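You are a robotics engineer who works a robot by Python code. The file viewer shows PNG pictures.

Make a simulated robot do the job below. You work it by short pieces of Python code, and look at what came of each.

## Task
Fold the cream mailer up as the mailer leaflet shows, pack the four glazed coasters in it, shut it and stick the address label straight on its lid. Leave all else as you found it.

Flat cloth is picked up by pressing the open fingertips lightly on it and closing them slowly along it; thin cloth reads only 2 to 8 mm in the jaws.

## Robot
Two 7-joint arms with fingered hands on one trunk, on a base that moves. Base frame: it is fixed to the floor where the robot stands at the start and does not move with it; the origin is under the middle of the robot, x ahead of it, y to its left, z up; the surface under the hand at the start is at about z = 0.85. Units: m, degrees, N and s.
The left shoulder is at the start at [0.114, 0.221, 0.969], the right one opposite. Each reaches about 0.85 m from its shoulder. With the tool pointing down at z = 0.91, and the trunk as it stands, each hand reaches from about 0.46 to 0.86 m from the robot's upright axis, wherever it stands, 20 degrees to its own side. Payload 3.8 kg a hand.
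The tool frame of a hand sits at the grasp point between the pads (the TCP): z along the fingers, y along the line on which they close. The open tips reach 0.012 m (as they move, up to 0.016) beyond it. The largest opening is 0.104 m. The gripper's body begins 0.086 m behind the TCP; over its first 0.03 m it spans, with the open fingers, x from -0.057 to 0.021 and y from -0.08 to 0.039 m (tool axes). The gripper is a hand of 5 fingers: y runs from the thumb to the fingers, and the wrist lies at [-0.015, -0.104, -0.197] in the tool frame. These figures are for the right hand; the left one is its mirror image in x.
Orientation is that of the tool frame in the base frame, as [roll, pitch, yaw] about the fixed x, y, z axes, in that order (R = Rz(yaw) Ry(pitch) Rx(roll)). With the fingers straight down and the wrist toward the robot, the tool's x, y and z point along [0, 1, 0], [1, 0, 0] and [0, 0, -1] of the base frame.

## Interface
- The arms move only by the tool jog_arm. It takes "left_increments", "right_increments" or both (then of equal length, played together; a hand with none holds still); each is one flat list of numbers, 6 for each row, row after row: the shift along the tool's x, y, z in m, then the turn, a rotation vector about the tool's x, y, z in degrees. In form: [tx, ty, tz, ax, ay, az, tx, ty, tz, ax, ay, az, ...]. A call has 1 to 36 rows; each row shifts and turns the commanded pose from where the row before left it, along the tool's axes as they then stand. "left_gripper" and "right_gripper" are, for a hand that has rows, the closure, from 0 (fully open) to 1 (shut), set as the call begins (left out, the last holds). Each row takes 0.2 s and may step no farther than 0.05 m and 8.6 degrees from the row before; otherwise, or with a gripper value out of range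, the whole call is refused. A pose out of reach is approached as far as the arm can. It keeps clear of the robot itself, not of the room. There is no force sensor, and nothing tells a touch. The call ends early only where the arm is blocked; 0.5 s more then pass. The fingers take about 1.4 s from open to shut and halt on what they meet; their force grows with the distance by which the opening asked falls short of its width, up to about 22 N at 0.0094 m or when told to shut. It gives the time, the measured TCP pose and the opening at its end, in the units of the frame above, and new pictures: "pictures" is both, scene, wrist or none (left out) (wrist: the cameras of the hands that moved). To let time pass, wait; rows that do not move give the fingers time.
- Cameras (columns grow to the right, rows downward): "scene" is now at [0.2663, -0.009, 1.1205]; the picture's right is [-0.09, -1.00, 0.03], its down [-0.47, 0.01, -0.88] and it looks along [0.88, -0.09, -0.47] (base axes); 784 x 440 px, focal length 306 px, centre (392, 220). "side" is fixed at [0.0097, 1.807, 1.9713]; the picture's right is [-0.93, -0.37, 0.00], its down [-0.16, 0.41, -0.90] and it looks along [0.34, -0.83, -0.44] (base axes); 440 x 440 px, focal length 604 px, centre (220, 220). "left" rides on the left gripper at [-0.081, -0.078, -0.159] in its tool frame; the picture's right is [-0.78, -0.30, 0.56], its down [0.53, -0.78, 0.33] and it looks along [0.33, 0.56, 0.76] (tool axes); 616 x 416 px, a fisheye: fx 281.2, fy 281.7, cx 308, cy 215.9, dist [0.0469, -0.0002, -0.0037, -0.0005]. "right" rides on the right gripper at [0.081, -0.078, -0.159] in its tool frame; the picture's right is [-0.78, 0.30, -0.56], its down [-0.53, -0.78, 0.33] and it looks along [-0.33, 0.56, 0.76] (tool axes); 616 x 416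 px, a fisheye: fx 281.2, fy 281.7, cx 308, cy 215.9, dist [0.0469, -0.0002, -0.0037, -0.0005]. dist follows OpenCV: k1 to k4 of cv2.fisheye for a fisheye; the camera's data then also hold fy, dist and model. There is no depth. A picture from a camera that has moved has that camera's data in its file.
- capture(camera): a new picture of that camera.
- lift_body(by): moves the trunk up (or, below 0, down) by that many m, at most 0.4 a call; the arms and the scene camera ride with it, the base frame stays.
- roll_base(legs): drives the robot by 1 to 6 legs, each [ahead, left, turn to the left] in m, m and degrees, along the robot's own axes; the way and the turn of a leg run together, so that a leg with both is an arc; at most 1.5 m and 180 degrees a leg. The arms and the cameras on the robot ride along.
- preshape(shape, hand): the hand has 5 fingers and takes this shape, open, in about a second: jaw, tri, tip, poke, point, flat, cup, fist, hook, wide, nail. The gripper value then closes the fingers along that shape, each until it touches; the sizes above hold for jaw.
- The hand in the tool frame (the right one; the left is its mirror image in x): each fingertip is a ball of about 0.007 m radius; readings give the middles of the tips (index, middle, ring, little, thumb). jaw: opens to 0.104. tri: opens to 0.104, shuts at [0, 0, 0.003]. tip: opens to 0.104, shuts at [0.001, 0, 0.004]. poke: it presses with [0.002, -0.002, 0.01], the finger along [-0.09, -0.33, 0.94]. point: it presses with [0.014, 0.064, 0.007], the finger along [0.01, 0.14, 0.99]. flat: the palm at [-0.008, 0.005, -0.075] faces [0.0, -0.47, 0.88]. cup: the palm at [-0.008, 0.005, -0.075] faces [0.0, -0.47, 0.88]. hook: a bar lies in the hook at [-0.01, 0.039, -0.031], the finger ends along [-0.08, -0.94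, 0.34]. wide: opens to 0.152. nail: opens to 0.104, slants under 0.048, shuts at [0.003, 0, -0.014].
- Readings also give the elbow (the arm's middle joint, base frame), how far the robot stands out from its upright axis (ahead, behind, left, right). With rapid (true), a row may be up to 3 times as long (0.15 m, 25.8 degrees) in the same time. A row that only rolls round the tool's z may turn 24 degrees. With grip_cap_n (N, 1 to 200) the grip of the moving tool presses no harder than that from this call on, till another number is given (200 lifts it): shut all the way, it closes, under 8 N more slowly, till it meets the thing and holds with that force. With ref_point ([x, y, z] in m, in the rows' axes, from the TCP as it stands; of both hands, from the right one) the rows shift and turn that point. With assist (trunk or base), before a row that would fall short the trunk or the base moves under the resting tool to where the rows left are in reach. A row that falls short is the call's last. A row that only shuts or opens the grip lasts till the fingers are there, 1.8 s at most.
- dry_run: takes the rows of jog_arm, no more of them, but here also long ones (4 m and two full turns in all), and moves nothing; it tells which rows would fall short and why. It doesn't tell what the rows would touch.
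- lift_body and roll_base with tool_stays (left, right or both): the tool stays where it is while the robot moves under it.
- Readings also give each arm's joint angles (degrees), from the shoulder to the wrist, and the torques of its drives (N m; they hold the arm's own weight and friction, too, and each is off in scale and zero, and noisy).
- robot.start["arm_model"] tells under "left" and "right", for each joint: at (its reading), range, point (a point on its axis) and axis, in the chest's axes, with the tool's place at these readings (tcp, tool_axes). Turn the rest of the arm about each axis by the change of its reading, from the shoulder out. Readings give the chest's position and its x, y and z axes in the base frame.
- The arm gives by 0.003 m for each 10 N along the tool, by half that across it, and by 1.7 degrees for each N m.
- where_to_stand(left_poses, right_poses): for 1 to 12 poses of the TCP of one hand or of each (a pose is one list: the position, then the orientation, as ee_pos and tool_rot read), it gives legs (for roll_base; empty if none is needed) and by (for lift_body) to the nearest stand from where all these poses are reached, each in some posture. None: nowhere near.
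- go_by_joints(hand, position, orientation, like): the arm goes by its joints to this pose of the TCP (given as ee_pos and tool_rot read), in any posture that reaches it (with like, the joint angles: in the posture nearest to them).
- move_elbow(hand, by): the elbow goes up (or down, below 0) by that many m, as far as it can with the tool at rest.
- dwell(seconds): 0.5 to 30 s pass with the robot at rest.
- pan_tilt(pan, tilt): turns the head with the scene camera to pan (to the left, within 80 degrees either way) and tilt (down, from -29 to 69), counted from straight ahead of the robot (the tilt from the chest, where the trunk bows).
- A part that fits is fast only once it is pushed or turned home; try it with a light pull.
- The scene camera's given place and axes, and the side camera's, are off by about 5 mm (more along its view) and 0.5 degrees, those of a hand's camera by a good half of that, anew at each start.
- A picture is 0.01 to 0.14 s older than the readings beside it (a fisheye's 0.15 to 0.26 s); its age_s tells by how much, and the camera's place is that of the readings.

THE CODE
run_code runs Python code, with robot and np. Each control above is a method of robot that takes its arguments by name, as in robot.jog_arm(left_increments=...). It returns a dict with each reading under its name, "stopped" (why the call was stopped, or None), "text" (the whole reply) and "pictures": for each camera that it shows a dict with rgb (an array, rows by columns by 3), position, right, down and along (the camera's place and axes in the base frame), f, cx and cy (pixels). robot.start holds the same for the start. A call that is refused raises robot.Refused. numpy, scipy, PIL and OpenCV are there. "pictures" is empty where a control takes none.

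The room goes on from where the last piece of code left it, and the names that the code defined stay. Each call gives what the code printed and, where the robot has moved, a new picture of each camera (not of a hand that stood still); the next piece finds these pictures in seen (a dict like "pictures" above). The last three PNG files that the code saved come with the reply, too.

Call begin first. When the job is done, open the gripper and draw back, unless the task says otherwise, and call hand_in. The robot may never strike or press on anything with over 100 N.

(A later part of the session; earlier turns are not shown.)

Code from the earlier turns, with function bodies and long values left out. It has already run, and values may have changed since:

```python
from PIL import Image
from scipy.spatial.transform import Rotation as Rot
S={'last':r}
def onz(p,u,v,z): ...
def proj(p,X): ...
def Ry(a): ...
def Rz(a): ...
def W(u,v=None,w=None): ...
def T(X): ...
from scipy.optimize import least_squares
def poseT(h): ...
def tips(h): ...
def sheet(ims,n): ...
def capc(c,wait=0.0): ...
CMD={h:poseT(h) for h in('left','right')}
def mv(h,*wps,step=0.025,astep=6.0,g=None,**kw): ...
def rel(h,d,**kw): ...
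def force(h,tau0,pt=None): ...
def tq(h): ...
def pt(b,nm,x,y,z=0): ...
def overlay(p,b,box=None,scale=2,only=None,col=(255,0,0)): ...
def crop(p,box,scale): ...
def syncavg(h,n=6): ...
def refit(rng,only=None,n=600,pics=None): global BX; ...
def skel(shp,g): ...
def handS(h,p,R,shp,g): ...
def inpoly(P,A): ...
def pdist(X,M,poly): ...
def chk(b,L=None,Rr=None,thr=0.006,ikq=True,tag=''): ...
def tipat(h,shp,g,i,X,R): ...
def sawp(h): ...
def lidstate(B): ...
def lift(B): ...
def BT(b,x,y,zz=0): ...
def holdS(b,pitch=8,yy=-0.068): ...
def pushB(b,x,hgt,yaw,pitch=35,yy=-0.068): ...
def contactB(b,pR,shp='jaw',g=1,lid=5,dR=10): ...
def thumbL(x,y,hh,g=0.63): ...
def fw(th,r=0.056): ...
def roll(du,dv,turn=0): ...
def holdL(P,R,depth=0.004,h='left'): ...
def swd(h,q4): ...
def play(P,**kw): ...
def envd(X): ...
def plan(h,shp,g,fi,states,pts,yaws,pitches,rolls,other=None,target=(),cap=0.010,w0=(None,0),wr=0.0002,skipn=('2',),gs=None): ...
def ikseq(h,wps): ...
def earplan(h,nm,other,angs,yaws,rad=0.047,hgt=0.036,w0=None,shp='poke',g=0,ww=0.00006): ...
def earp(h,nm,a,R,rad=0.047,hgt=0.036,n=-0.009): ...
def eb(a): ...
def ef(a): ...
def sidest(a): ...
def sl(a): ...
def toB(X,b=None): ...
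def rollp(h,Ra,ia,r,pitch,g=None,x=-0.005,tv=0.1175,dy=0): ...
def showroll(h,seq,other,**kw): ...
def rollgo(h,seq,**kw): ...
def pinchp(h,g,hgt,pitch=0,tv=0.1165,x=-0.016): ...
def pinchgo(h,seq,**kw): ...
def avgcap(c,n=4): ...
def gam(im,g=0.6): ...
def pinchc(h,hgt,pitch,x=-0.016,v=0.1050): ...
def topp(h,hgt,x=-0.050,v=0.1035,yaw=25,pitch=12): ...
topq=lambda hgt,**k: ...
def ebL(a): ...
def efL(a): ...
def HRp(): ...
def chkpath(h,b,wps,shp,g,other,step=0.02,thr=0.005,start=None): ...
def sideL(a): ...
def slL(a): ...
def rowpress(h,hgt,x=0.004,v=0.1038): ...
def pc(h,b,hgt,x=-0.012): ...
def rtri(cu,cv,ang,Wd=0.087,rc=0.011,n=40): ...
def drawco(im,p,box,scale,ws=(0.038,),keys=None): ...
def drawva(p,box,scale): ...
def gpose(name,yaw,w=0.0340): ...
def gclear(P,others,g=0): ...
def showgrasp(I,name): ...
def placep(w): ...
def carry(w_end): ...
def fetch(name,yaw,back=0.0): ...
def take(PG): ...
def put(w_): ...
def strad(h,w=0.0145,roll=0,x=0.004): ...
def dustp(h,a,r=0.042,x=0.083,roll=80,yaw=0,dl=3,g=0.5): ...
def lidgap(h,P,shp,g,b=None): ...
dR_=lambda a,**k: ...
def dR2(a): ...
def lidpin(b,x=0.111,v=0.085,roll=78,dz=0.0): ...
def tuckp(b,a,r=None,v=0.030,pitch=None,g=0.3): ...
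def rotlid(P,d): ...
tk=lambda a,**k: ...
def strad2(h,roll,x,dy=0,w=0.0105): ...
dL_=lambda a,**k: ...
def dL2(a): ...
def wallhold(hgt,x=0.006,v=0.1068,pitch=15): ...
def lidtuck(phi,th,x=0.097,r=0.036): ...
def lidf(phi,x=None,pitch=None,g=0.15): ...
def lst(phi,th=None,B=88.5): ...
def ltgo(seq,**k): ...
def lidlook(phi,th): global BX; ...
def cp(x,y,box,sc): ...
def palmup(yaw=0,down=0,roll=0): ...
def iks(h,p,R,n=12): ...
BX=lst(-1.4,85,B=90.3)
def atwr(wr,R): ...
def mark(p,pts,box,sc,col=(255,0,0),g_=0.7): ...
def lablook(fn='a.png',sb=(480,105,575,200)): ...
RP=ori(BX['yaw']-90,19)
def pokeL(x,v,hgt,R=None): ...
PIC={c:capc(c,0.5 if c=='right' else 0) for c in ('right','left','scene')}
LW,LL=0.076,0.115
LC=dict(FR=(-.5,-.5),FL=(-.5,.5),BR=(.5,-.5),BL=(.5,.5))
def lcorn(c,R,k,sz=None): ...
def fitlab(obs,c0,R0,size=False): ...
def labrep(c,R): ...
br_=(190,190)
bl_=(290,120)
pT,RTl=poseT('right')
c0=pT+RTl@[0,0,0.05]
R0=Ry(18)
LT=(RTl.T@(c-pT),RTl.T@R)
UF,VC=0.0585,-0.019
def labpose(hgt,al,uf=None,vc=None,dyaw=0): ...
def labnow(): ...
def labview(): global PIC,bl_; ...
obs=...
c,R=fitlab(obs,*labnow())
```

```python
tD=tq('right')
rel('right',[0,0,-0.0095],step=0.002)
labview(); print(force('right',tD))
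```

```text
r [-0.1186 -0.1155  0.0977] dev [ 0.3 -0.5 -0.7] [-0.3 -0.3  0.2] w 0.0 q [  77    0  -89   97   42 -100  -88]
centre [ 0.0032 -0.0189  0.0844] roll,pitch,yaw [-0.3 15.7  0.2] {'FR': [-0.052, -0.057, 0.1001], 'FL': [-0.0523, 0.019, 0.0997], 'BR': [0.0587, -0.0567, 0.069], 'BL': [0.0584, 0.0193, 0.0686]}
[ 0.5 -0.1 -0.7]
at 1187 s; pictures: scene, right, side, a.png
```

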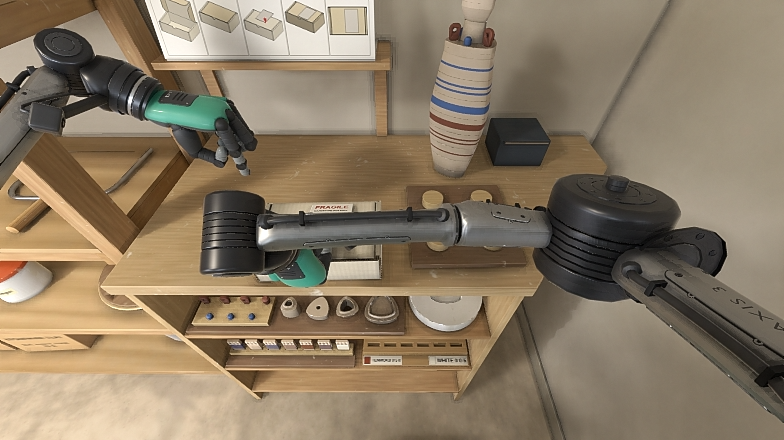

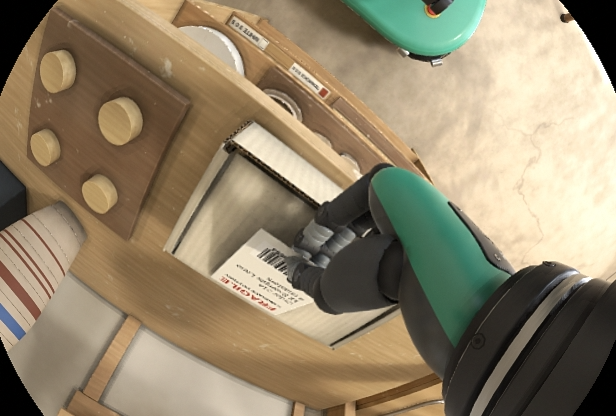

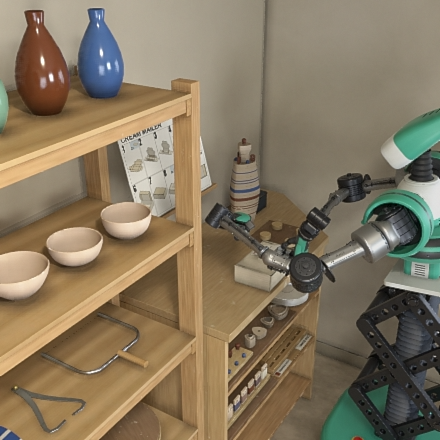

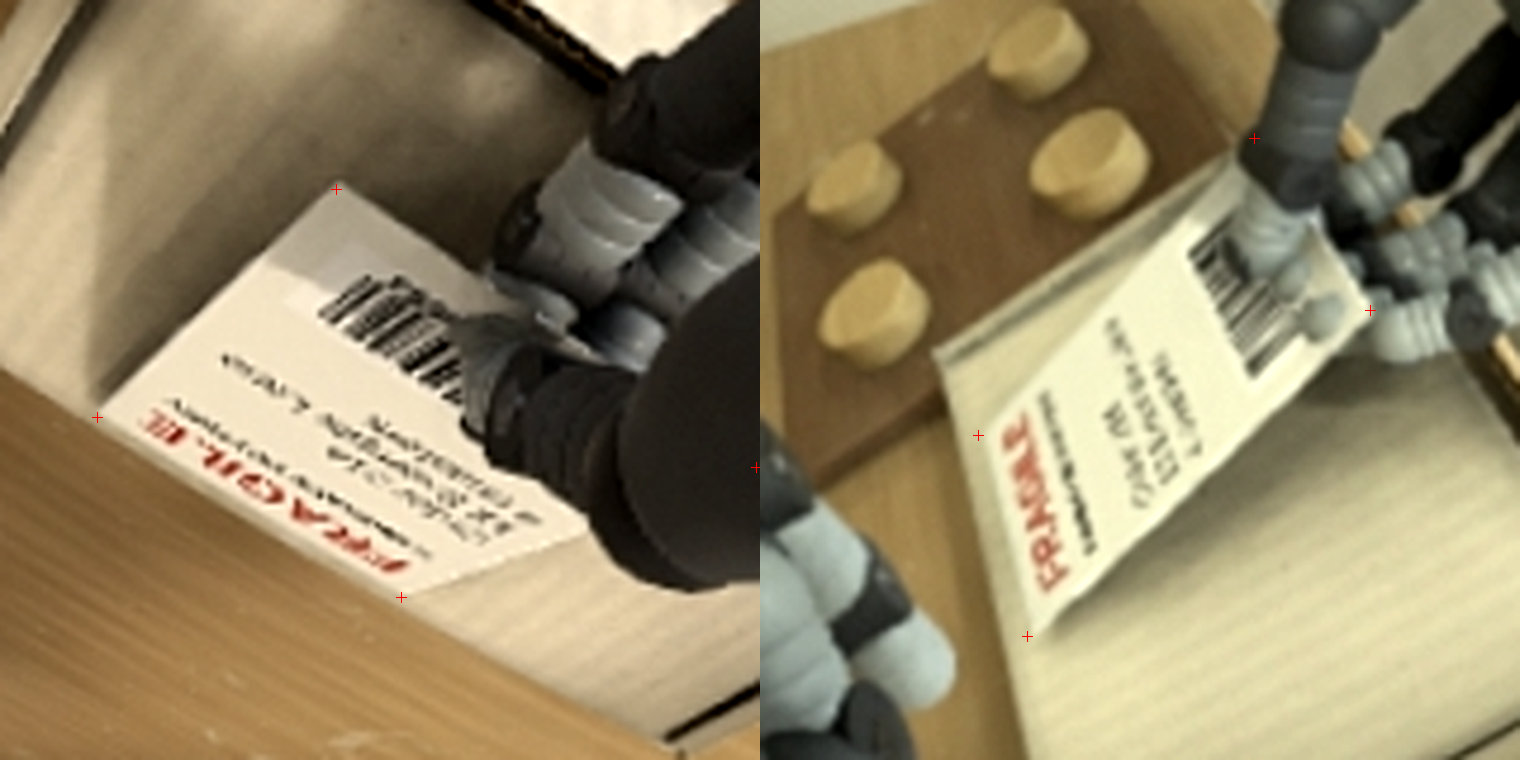

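```python
rel('right',[0,0,-0.0035],step=0.001); print(force('right',tD))
labview(); Image.open('a.png').save('b.png')
wl=[pokeL(0.053,0.04,0.14),pokeL(0.053,-0.016,0.11),pokeL(0.053,-0.016,0.088)]
chkpath('left',BX,wl,'poke',1,(CMD['right'],'jaw',1)); ikseq('left',wl)
mv('left',*wl,step=0.01)
syncavg('left'); print(np.round(toB(tips('left'))[0],4))
labview()
```

```text
r [-0.1191 -0.1158  0.0954] dev [-0.2 -0.8  0.5] [-0.3 -0.3  0.1] w 0.0 q [  77    0  -89   97   41 -100  -88]
[-0.2 -0.2  0.1]
centre [ 0.0029 -0.0192  0.0817] roll,pitch,yaw [-0.3 15.7  0.2] {'FR': [-0.0523, -0.0574, 0.0974], 'FL': [-0.0526, 0.0186, 0.097], 'BR': [0.0584, -0.057, 0.0663], 'BL': [0.0581, 0.0189, 0.0659]}
10 steps {}
[ 59  40 -36  73 107 -86 -68] [ 57  35 -39  74 104 -80 -67] [ 55  35 -40  73 104 -79 -69]
l [-0.0174 -0.1067  0.0915] dev [2.4 0.9 0.7] [0.4 0.1 0.3] w 0.0001 q [ 55  34 -40  72 103 -79 -69]
sync left [-1.2 -0.5 -0.4] [0.7 0.5 0.5]
[ 0.0538 -0.012   0.0874]
centre [ 0.003  -0.0192  0.0818] roll,pitch,yaw [-0.3 15.7  0.2] {'FR': [-0.0522, -0.0574, 0.0975], 'FL': [-0.0525, 0.0186, 0.0971], 'BR': [0.0585, -0.057, 0.0664], 'BL': [0.0582, 0.019, 0.066]}
at 1196 s; pictures: scene, right, left, side, b.png, a.png
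```

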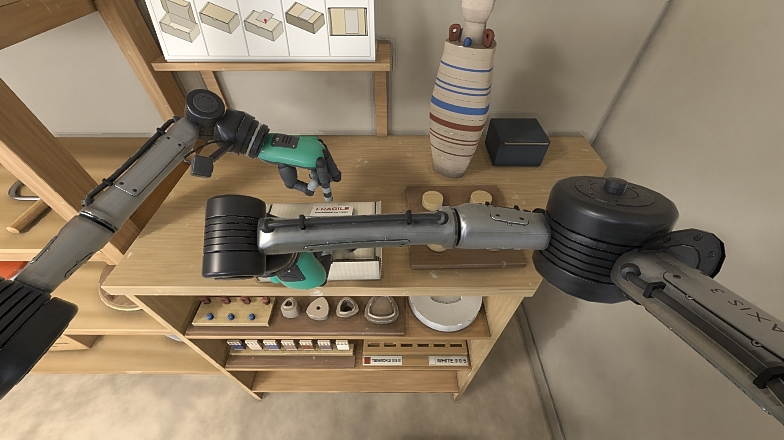

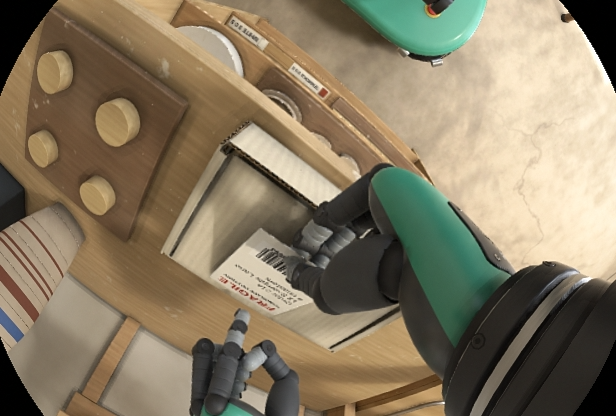

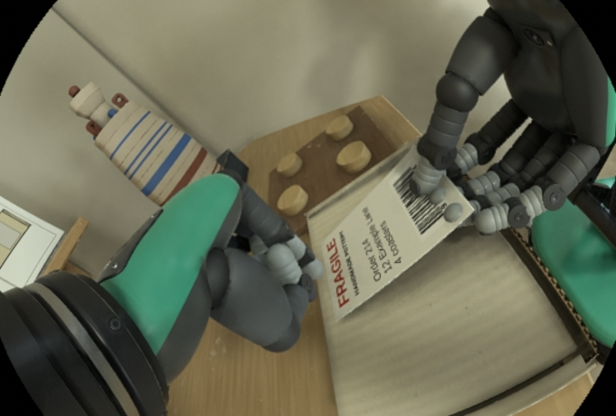

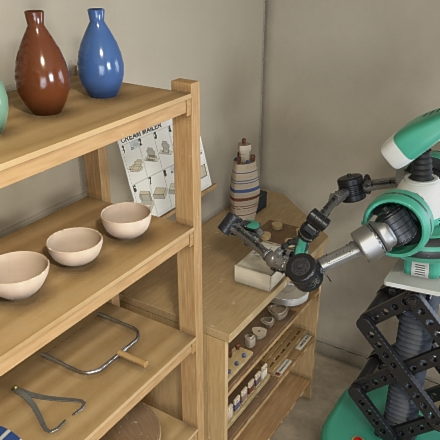

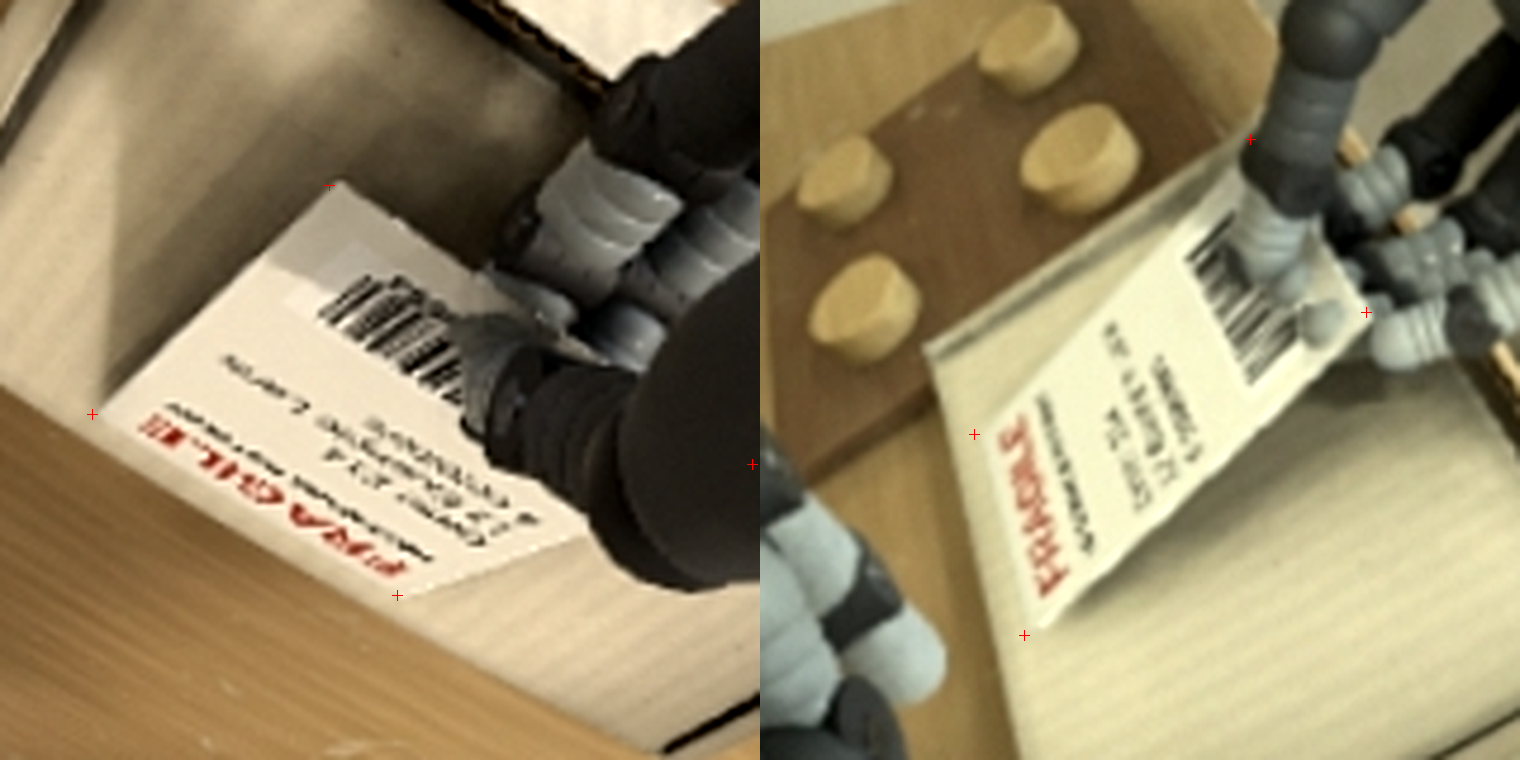

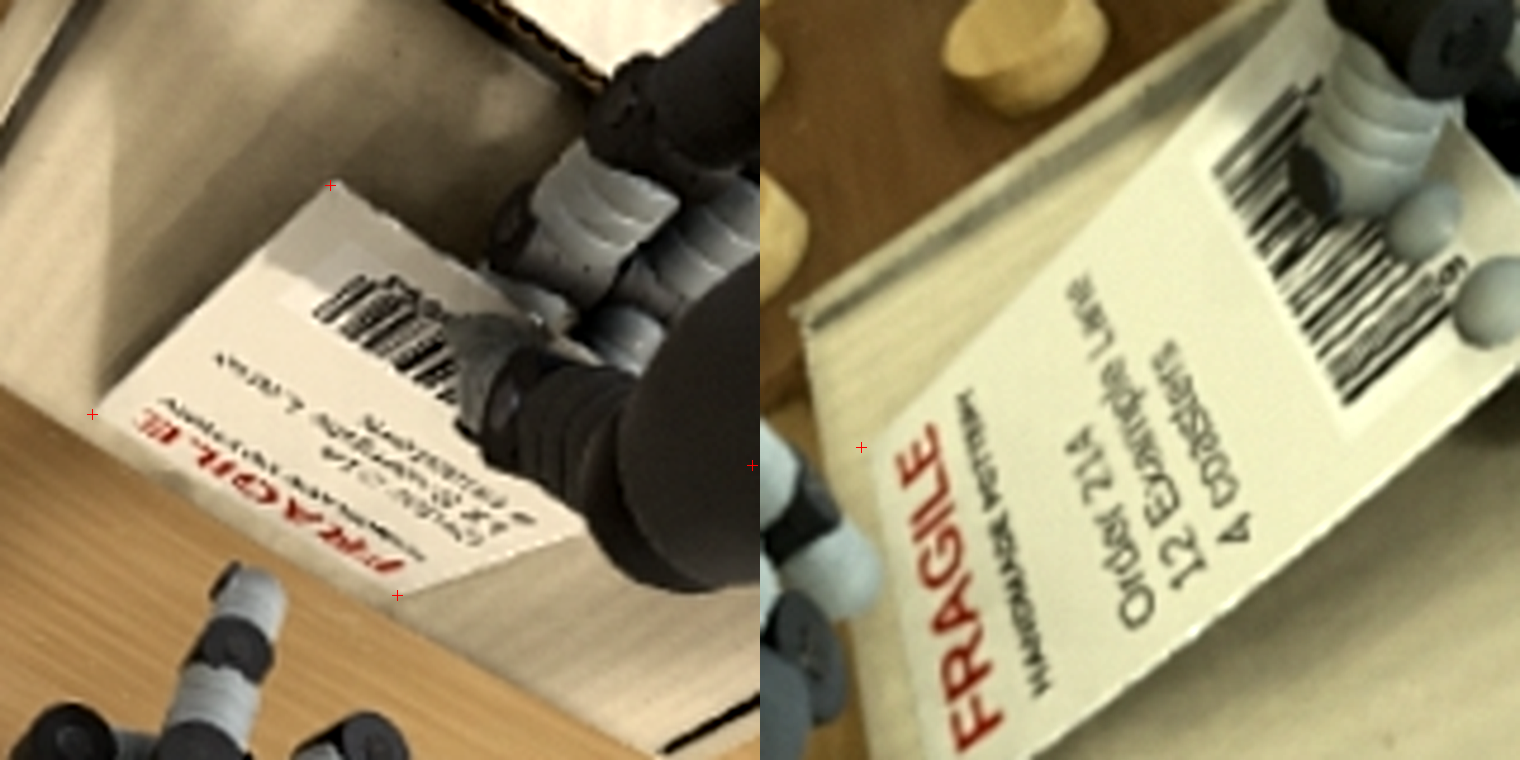

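```python
refit(dict(u=0.002,v=0.002,yaw=0.7),n=100,only=['lid','F','L','R','sL','sR'],pics=[PIC['right'],PIC['left']])
A_=avgcap('left',3)
gam(crop(A_,(290,130,500,340),5),1).save('a.png')
sheet([overlay(PIC['right'],BX,(150,105,400,355),3.04,only=['lid','F','L','R']),overlay(PIC['left'],BX,(290,120,616,416),2.33,only=['lid','F','L','R'])],2).save('b.png')
print(bl_)
```

```text
{'u': -0.0737, 'v': -0.0964, 'yaw': 1.2986} score 0.51
(298, 149)
at 1196 s; pictures: a.png, b.png
```

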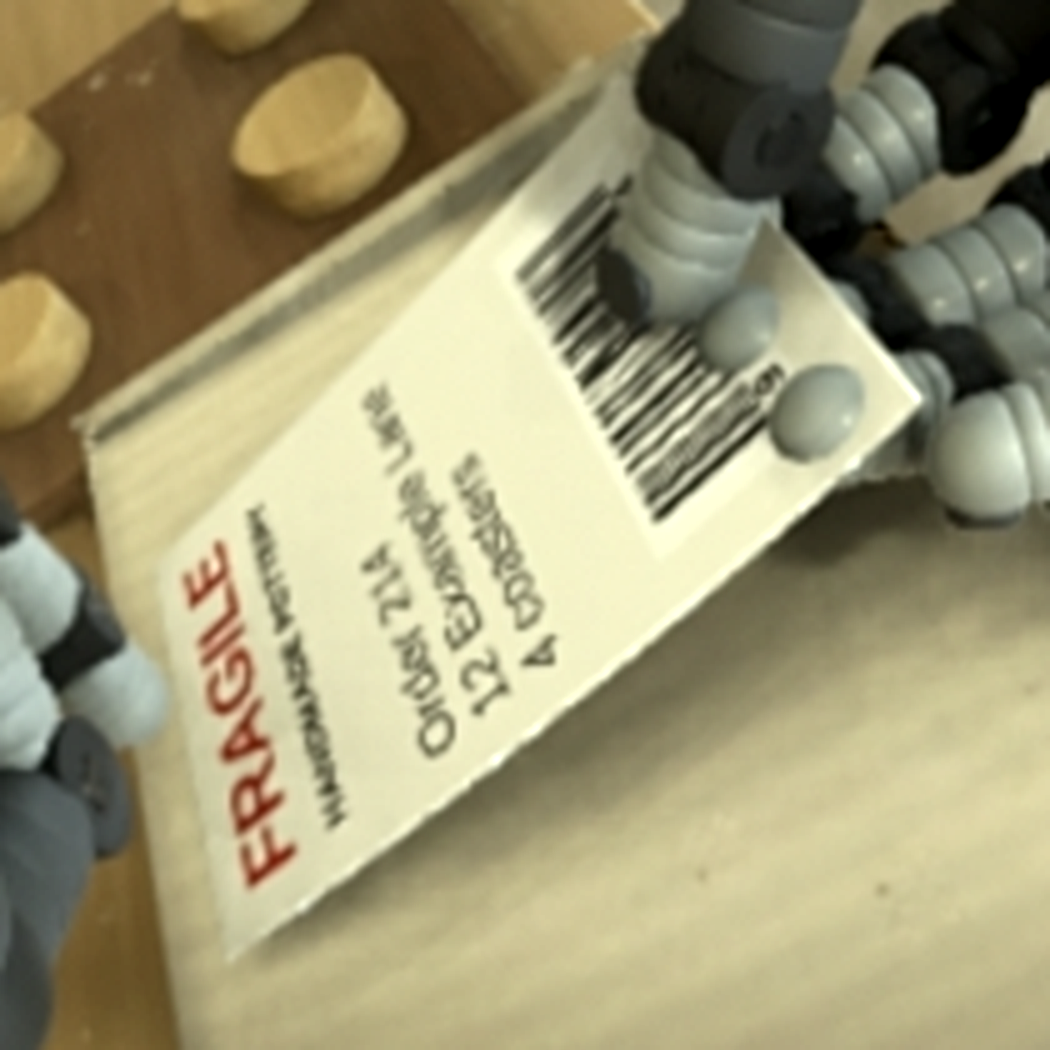

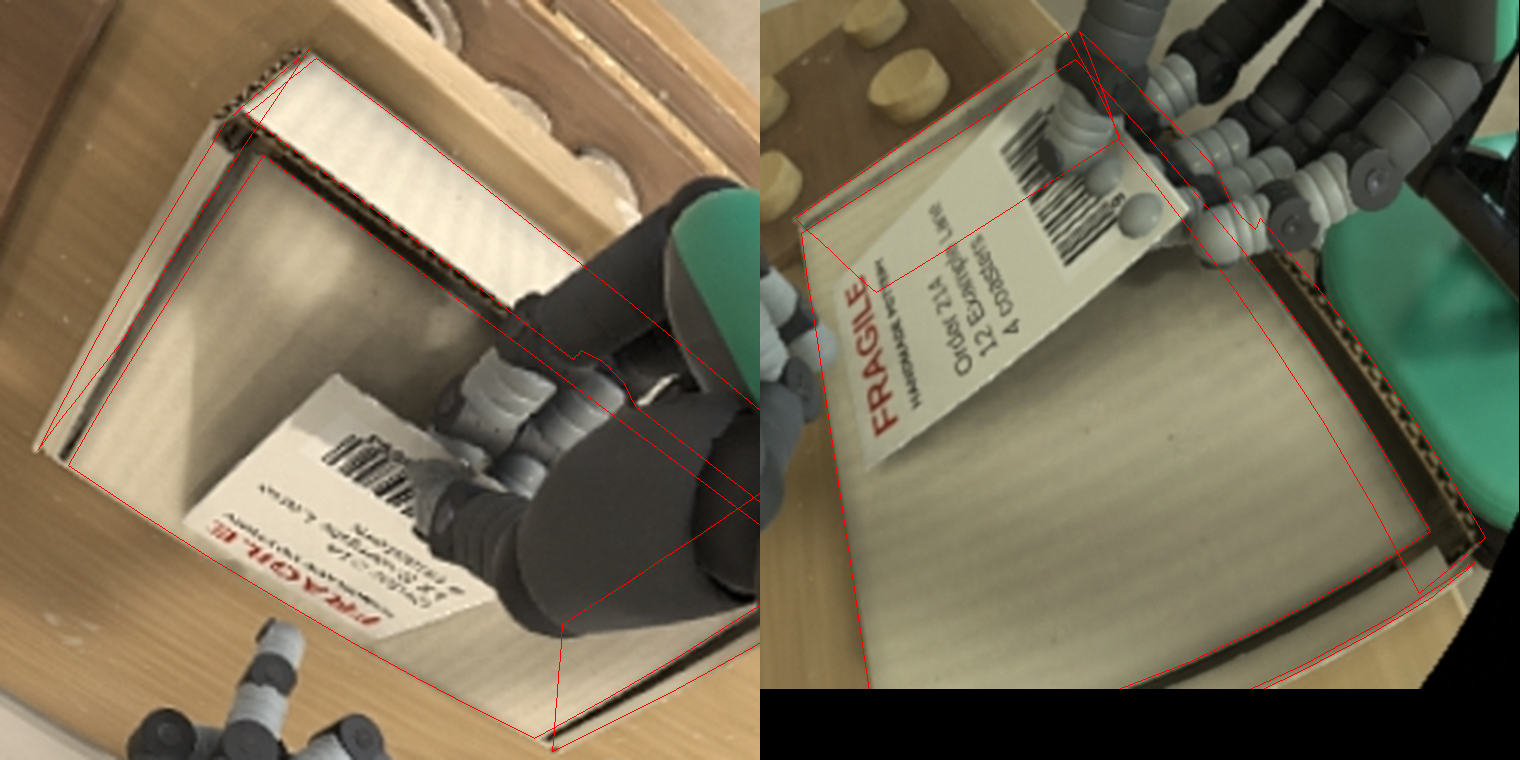

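```python
obs=[(PIC['right'],'FR',cp(334,178,br_,4.75)),(PIC['right'],'BR',cp(96,410,br_,4.75)),(PIC['right'],'BL',cp(402,594,br_,4.75)),
     (PIC['left'],'BL',cp(231,960,(290,130),5)),(PIC['left'],'FL',cp(921,400,(290,130),5)),(PIC['left'],'BR',cp(160,565,(290,130),5))]
c,R=fitlab(obs,*labnow()); labrep(c,R)
for k,xy in (('BL',(231,960)),('BR',(160,565)),('hinge',(135,770)),('hinge',(185,1045)),('hinge',(95,490))):
    print(k,np.round(toB(T(onz(PIC['left'],*cp(*xy,(290,130),5),0.85+0.066))),4))
print('tip',np.round(toB(tips('left'))[0],4), np.round(toB(CMD['left'][0]+CMD['left'][1]@np.array(S['left_fingertips'][0])),4))
```

```text
res [0.6, 0.3, -0.1, -0.7, -0.8, -1.2, -0.8, 0.3, 0.8, -0.8, -1.1, 1.1] size 0.076 0.115
centre [ 0.0019 -0.0197  0.0798] roll,pitch,yaw [-0.3 15.8 -0.1] {'FR': [-0.0535, -0.0575, 0.0956], 'FL': [-0.0534, 0.0185, 0.0952], 'BR': [0.0572, -0.0578, 0.0643], 'BL': [0.0573, 0.0182, 0.0639]}
BL [0.0555 0.0195 0.066 ]
BR [ 0.055  -0.0564  0.066 ]
hinge [ 0.0661 -0.0189  0.066 ]
hinge [0.0647 0.0287 0.066 ]
hinge [ 0.0657 -0.0839  0.066 ]
tip [ 0.0525 -0.0127  0.0874] [ 0.0527 -0.0128  0.0881]
at 1196 s; pictures: none, as the robot has not moved
```

```python
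tipL=np.array(S['left_fingertips'][0]); print(tipL)
def pin(x,v,hgt): return (BT(BX,x,v,hgt)-RP@tipL,RP)
mv('left',pin(0.0505,-0.018,0.082),step=0.003,quiet=True)
mv('left',pin(0.0505,-0.018,0.079),step=0.0015,quiet=True)
tP=tq('left')
for hg_ in (0.077,0.075,0.0735,0.072,0.0705,0.069):
    mv('left',pin(0.0505,-0.018,hg_),step=0.0015,quiet=True); F=force('left',tP); print(hg_,np.round(toB(tips('left'))[0],4),F)
    if F[2]>2.5: break
HP=hg_
labview()
```

```text
[-0.0022 -0.0002  0.0031]
0.077 [ 0.0498 -0.0157  0.0768] [ 0.1 -0.7 -0.6]
0.075 [ 0.049  -0.0175  0.0754] [-0.2 -0.  -0.1]
0.0735 [ 0.0499 -0.0182  0.0755] [ 1.7 -0.   1.9]
0.072 [ 0.0501 -0.0181  0.0753] [ 0.2 -0.8  3.5]
centre [ 0.0016 -0.02    0.0817] roll,pitch,yaw [-0.3 15.6  0.1] {'FR': [-0.0537, -0.0581, 0.0974], 'FL': [-0.0539, 0.0179, 0.097], 'BR': [0.0571, -0.0578, 0.0665], 'BL': [0.0568, 0.0182, 0.0661]}
at 1201 s; pictures: scene, left, side, a.png
```

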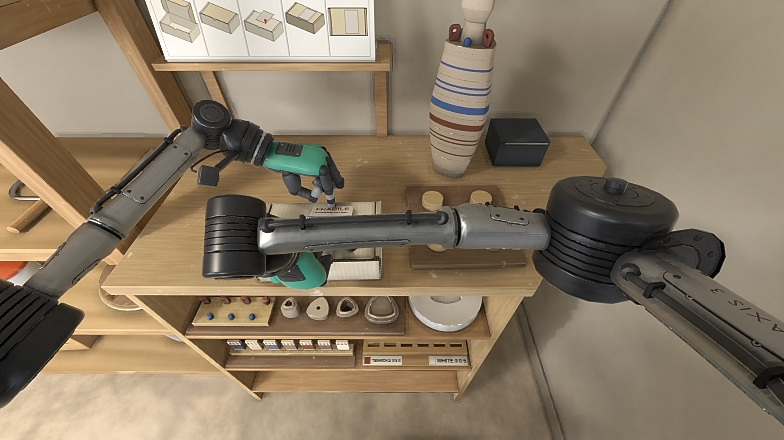

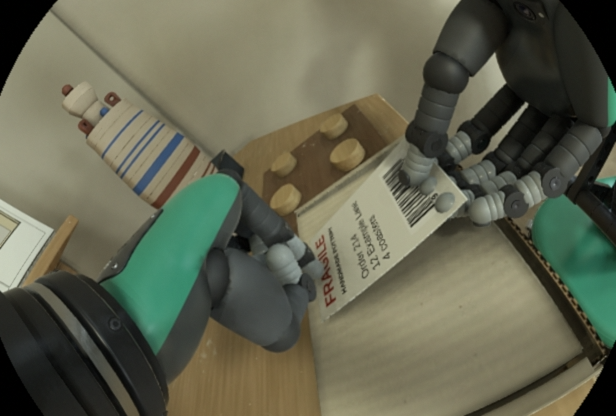

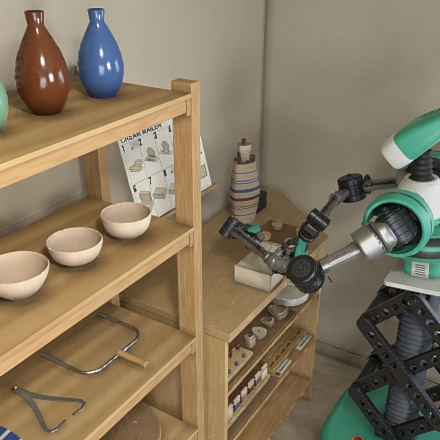

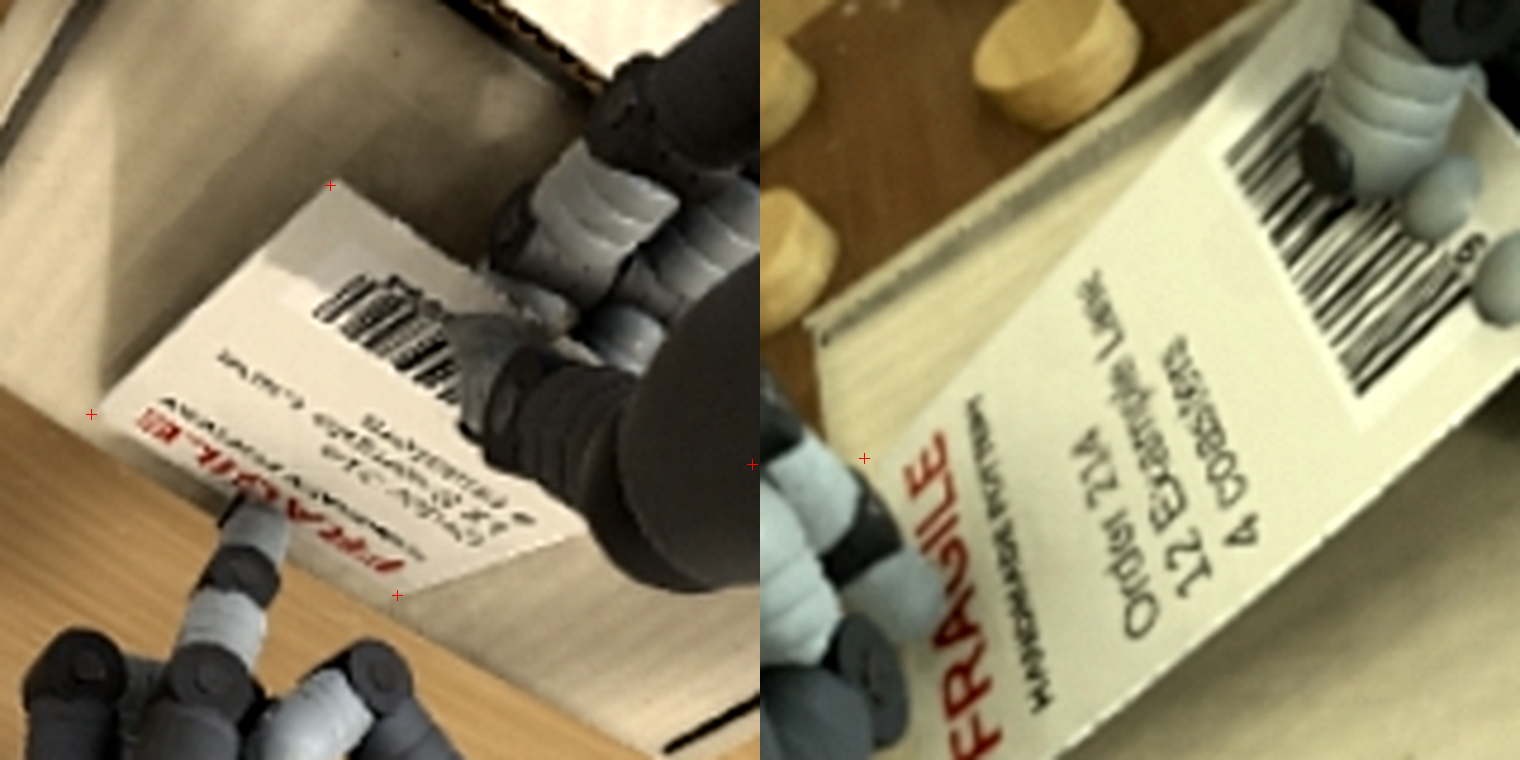

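```python
print(np.round(toB(tips('right')),4))
def under(x,hgt,pit,g_=0.88,v=-0.008): return tipat('right','jaw',g_,1,BT(BX,x,v,hgt),palmup(BX['yaw'],pit))
seqU=[under(-0.0466,0.0872,25),under(-0.047,0.082,32),under(-0.048,0.0765,37),under(-0.06,0.0765,37),under(-0.075,0.0765,37),under(-0.10,0.080,37)]
for w_ in seqU: chk(BX,L=(CMD['left'],'poke',1),Rr=(w_,'jaw',0.88),thr=0.012)
print(np.round(toB(CMD['right'][0]),4),np.round(toB(seqU[0][0]),4))
p_,R_=CMD['right']
mv('right',(p_+[0.001,0,0.003],R_),g=0.94,step=0.001); print(np.round(toB(tips('right')),4))
labview()
```

```text
[[-0.0451 -0.0263  0.0917]
 [-0.0446 -0.007   0.0912]
 [-0.0457  0.0086  0.0907]
 [-0.0575  0.0248  0.0932]
 [-0.0424 -0.0186  0.0997]]
 L q[ 54  34 -40  72 103 -78 -70] B:index2 10, lid:index2 0 | R q[ 76   3 -86 100  44 -97 -89] F:middle1 11 | hh thumb2-thumb2 60
 L q[ 54  34 -40  72 103 -78 -70] B:index2 10, lid:index2 0 | R q[ 75   2 -82  96  50 -98 -93] F:middle1 8, lid:middle1 12, tuck:middle1 12 | hh thumb2-thumb2 58
 L q[ 54  34 -40  72 103 -78 -70] B:index2 10, lid:index2 0 | R q[ 75   2 -80  93  53 -98 -96] F:middle1 5, lid:middle1 7, tuck:middle1 8 | hh thumb2-thumb2 58
 L q[ 54  34 -40  72 103 -78 -70] B:index2 10, lid:index2 0 | R q[ 74   2 -81  95  53 -99 -94] F:middle1 4, lid:index2 8, tuck:middle2 8 | hh thumb2-thumb2 70
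 L q[ 54  34 -40  72 103 -78 -70] B:index2 10, lid:index2 0 | R q[  74    2  -81   98   53 -100  -92] F:index2 4, lid:index2 11, tuck:index2 11 | hh thumb2-thumb2 84
 L q[ 54  34 -40  72 103 -78 -70] B:index2 10, lid:index2 0 | R q[  73    2  -81  102   53 -102  -88]  | hh thumb2-thumb2 109
[-0.0456 -0.0176  0.0949] [-0.0443 -0.019   0.1008]
r [-0.1192 -0.1164  0.0976] dev [-1.3 -1.4 -0.3] [-0.3 -0.2  0.1] w 0.0028 q [  77    0  -89   97   42 -100  -88]
[[-0.0453 -0.0276  0.0888]
 [-0.0453 -0.0082  0.089 ]
 [-0.0473  0.0084  0.0907]
 [-0.0589  0.0242  0.0925]
 [-0.0405 -0.02    0.104 ]]
centre [ 0.0014 -0.0203  0.0835] roll,pitch,yaw [-0.3 15.8  0.1] {'FR': [-0.0538, -0.0584, 0.0993], 'FL': [-0.0541, 0.0176, 0.099], 'BR': [0.0568, -0.0582, 0.068], 'BL': [0.0566, 0.0178, 0.0677]}
at 1204 s; pictures: scene, right, side, a.png
```

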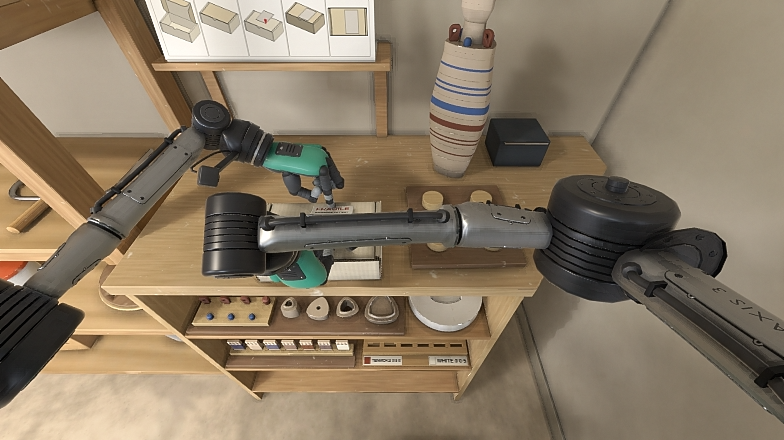

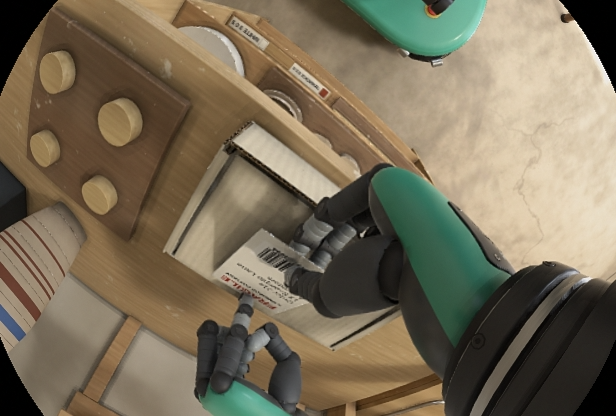

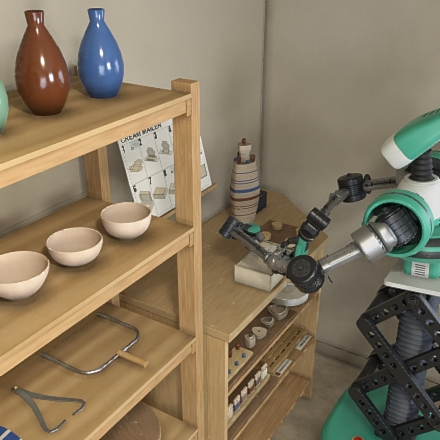

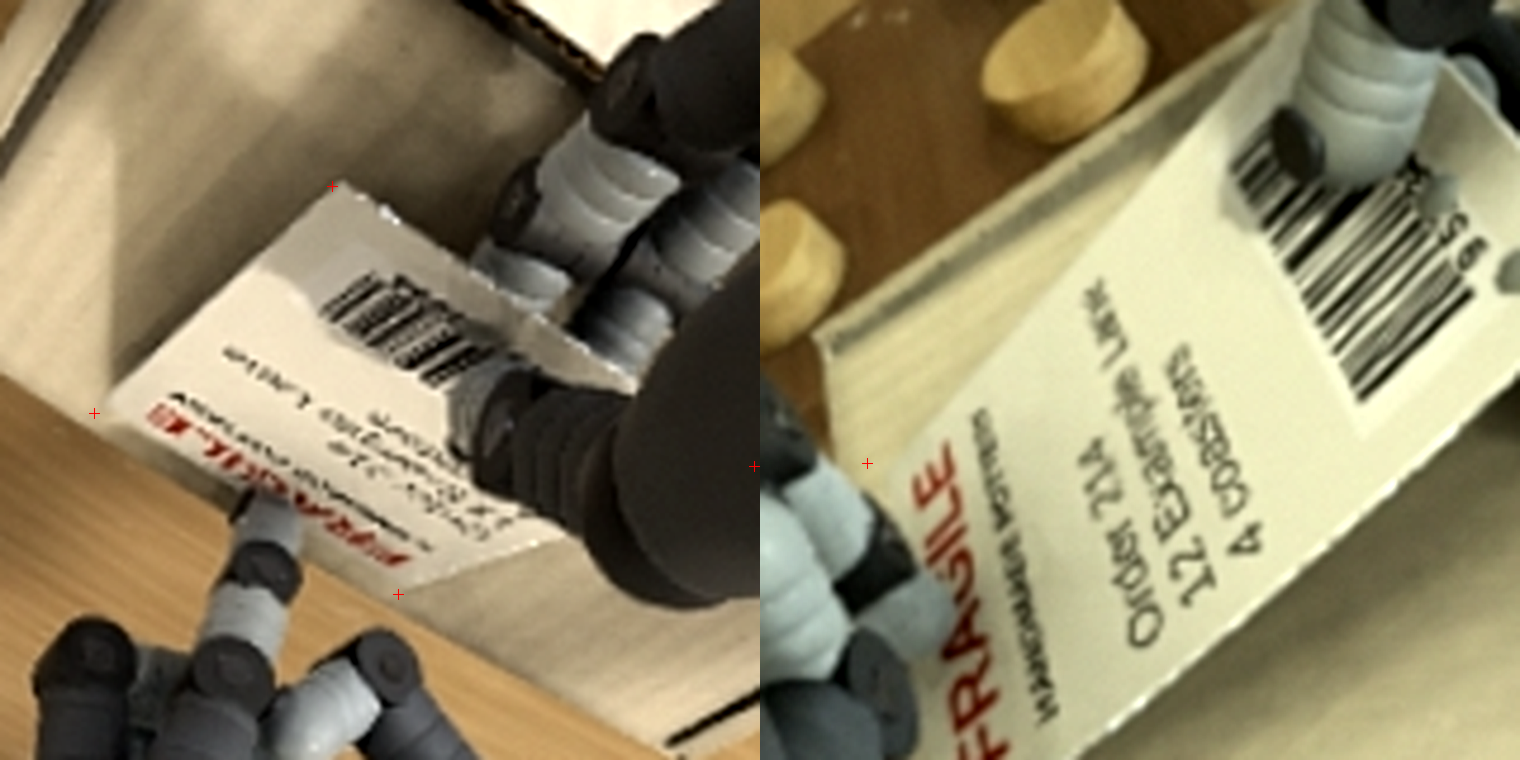

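```python
p_,R_=CMD['right']
mv('right',(p_+[0.001,0,0.002],R_),g=0.88,step=0.001,quiet=True); print(np.round(toB(tips('right')),4)[[0,1,2,4]].tolist(),force('left',tP))
mv('left',pin(0.0505,-0.018,0.0715),step=0.001,quiet=True)
for w_ in [under(-0.0455,0.0862,26),under(-0.046,0.082,32),under(-0.047,0.0765,37)]:
    mv('right',w_,step=0.002,astep=1.5,quiet=True); print(np.round(toB(tips('right')),4)[[0,1,2,4]].tolist(),force('left',tP),np.round(toB(tips('left'))[0],4))
def lab2(fn='a.png'):
    global PIC
    PIC={c_:capc(c_,0.6 if c_=='right' else 0) for c_ in ('right','left','scene')}
    P4=[BT(BX,x,y,0.066-(0.067-x)*0.03) for x in (0.0575,-0.0575) for y in (0.019,-0.057)]
    ims=[]
    for c_ in ('right','left'):
        m=proj(PIC[c_],W(np.array(P4))); m0=(m.min(0)+m.max(0))/2; hw=int(max(np.ptp(m,axis=0))/2+25); b_=(int(m0[0])-hw,int(m0[1])-hw,int(m0[0])+hw,int(m0[1])+hw)
        ims.append(mark(PIC[c_],P4,b_,760/(2*hw),g_=1))
    sheet(ims,2).save(fn)
lab2()
```

```text
[[-0.0457, -0.0253, 0.0866], [-0.0448, -0.0078, 0.0862], [-0.048, 0.0089, 0.0858], [-0.0358, -0.0182, 0.1119]] [ 0.8 -0.9  2.8]
[[-0.0462, -0.0248, 0.0859], [-0.0456, -0.0073, 0.0868], [-0.0506, 0.0095, 0.0867], [-0.0348, -0.0193, 0.1111]] [ 0.9 -1.   3.1] [ 0.0493 -0.0156  0.0754]
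[[-0.0455, -0.0258, 0.0828], [-0.0449, -0.0083, 0.0836], [-0.05, 0.0085, 0.084], [-0.0317, -0.0203, 0.1067]] [0.4 0.4 3.5] [ 0.0501 -0.0181  0.0743]
[[-0.0477, -0.0246, 0.0745], [-0.0466, -0.0076, 0.0758], [-0.0519, 0.0097, 0.0761], [-0.0318, -0.0192, 0.097]] [0.7 0.6 2.4] [ 0.049  -0.018   0.0757]
at 1210 s; pictures: scene, right, side, a.png
```

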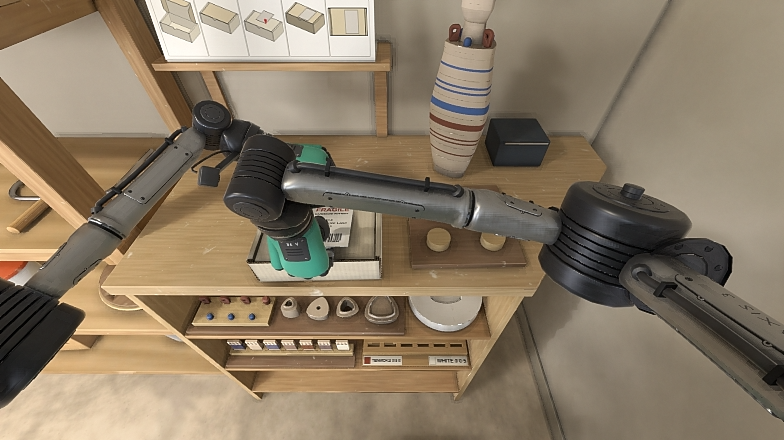

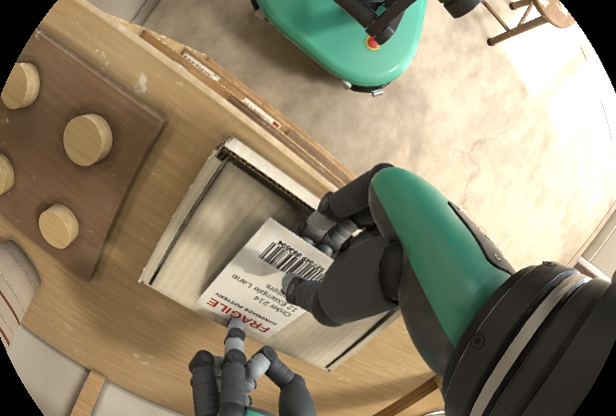

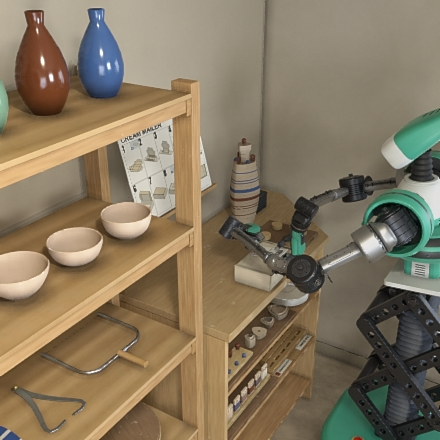

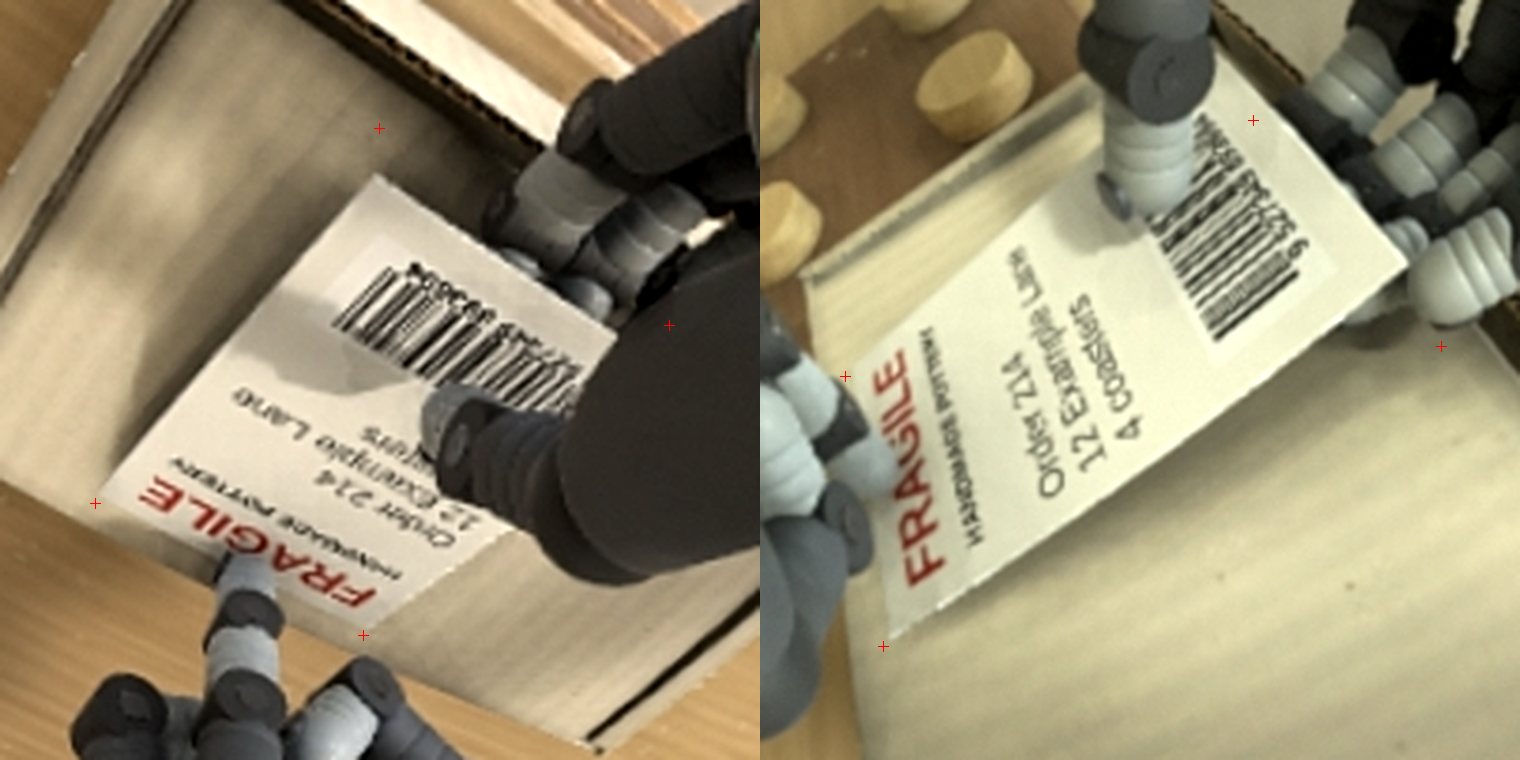

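```python
mv('left',pin(0.0505,-0.018,0.0707),step=0.001,quiet=True)
for x_ in (-0.053,-0.059,-0.065,-0.072):
    mv('right',under(x_,0.0768,37),step=0.0012,quiet=True); print(np.round(toB(tips('right')),4)[[0,1,2,4]].tolist(),force('left',tP),np.round(toB(tips('left'))[0],4))
lab2()
```

```text
[[-0.0532, -0.0243, 0.0759], [-0.0523, -0.006, 0.0756], [-0.0574, 0.01, 0.0775], [-0.0374, -0.019, 0.0985]] [ 0.7 -0.8  3.5] [ 0.0522 -0.0184  0.0725]
[[-0.0582, -0.0239, 0.0772], [-0.0575, -0.0064, 0.0776], [-0.0623, 0.0104, 0.0788], [-0.0423, -0.0185, 0.0998]] [ 0.6 -0.6  3.2] [ 0.0522 -0.0183  0.0724]
[[-0.0669, -0.024, 0.0781], [-0.0672, -0.0072, 0.0767], [-0.071, 0.0103, 0.0797], [-0.051, -0.0186, 0.1007]] [ 0.3 -0.5  3. ] [ 0.0518 -0.0183  0.0729]
[[-0.0718, -0.0243, 0.0774], [-0.0709, -0.0081, 0.0774], [-0.0759, 0.01, 0.079], [-0.0559, -0.0189, 0.1]] [-0.6  0.8  1.8] [ 0.0479 -0.0093  0.0729]
at 1217 s; pictures: scene, right, side, a.png
```

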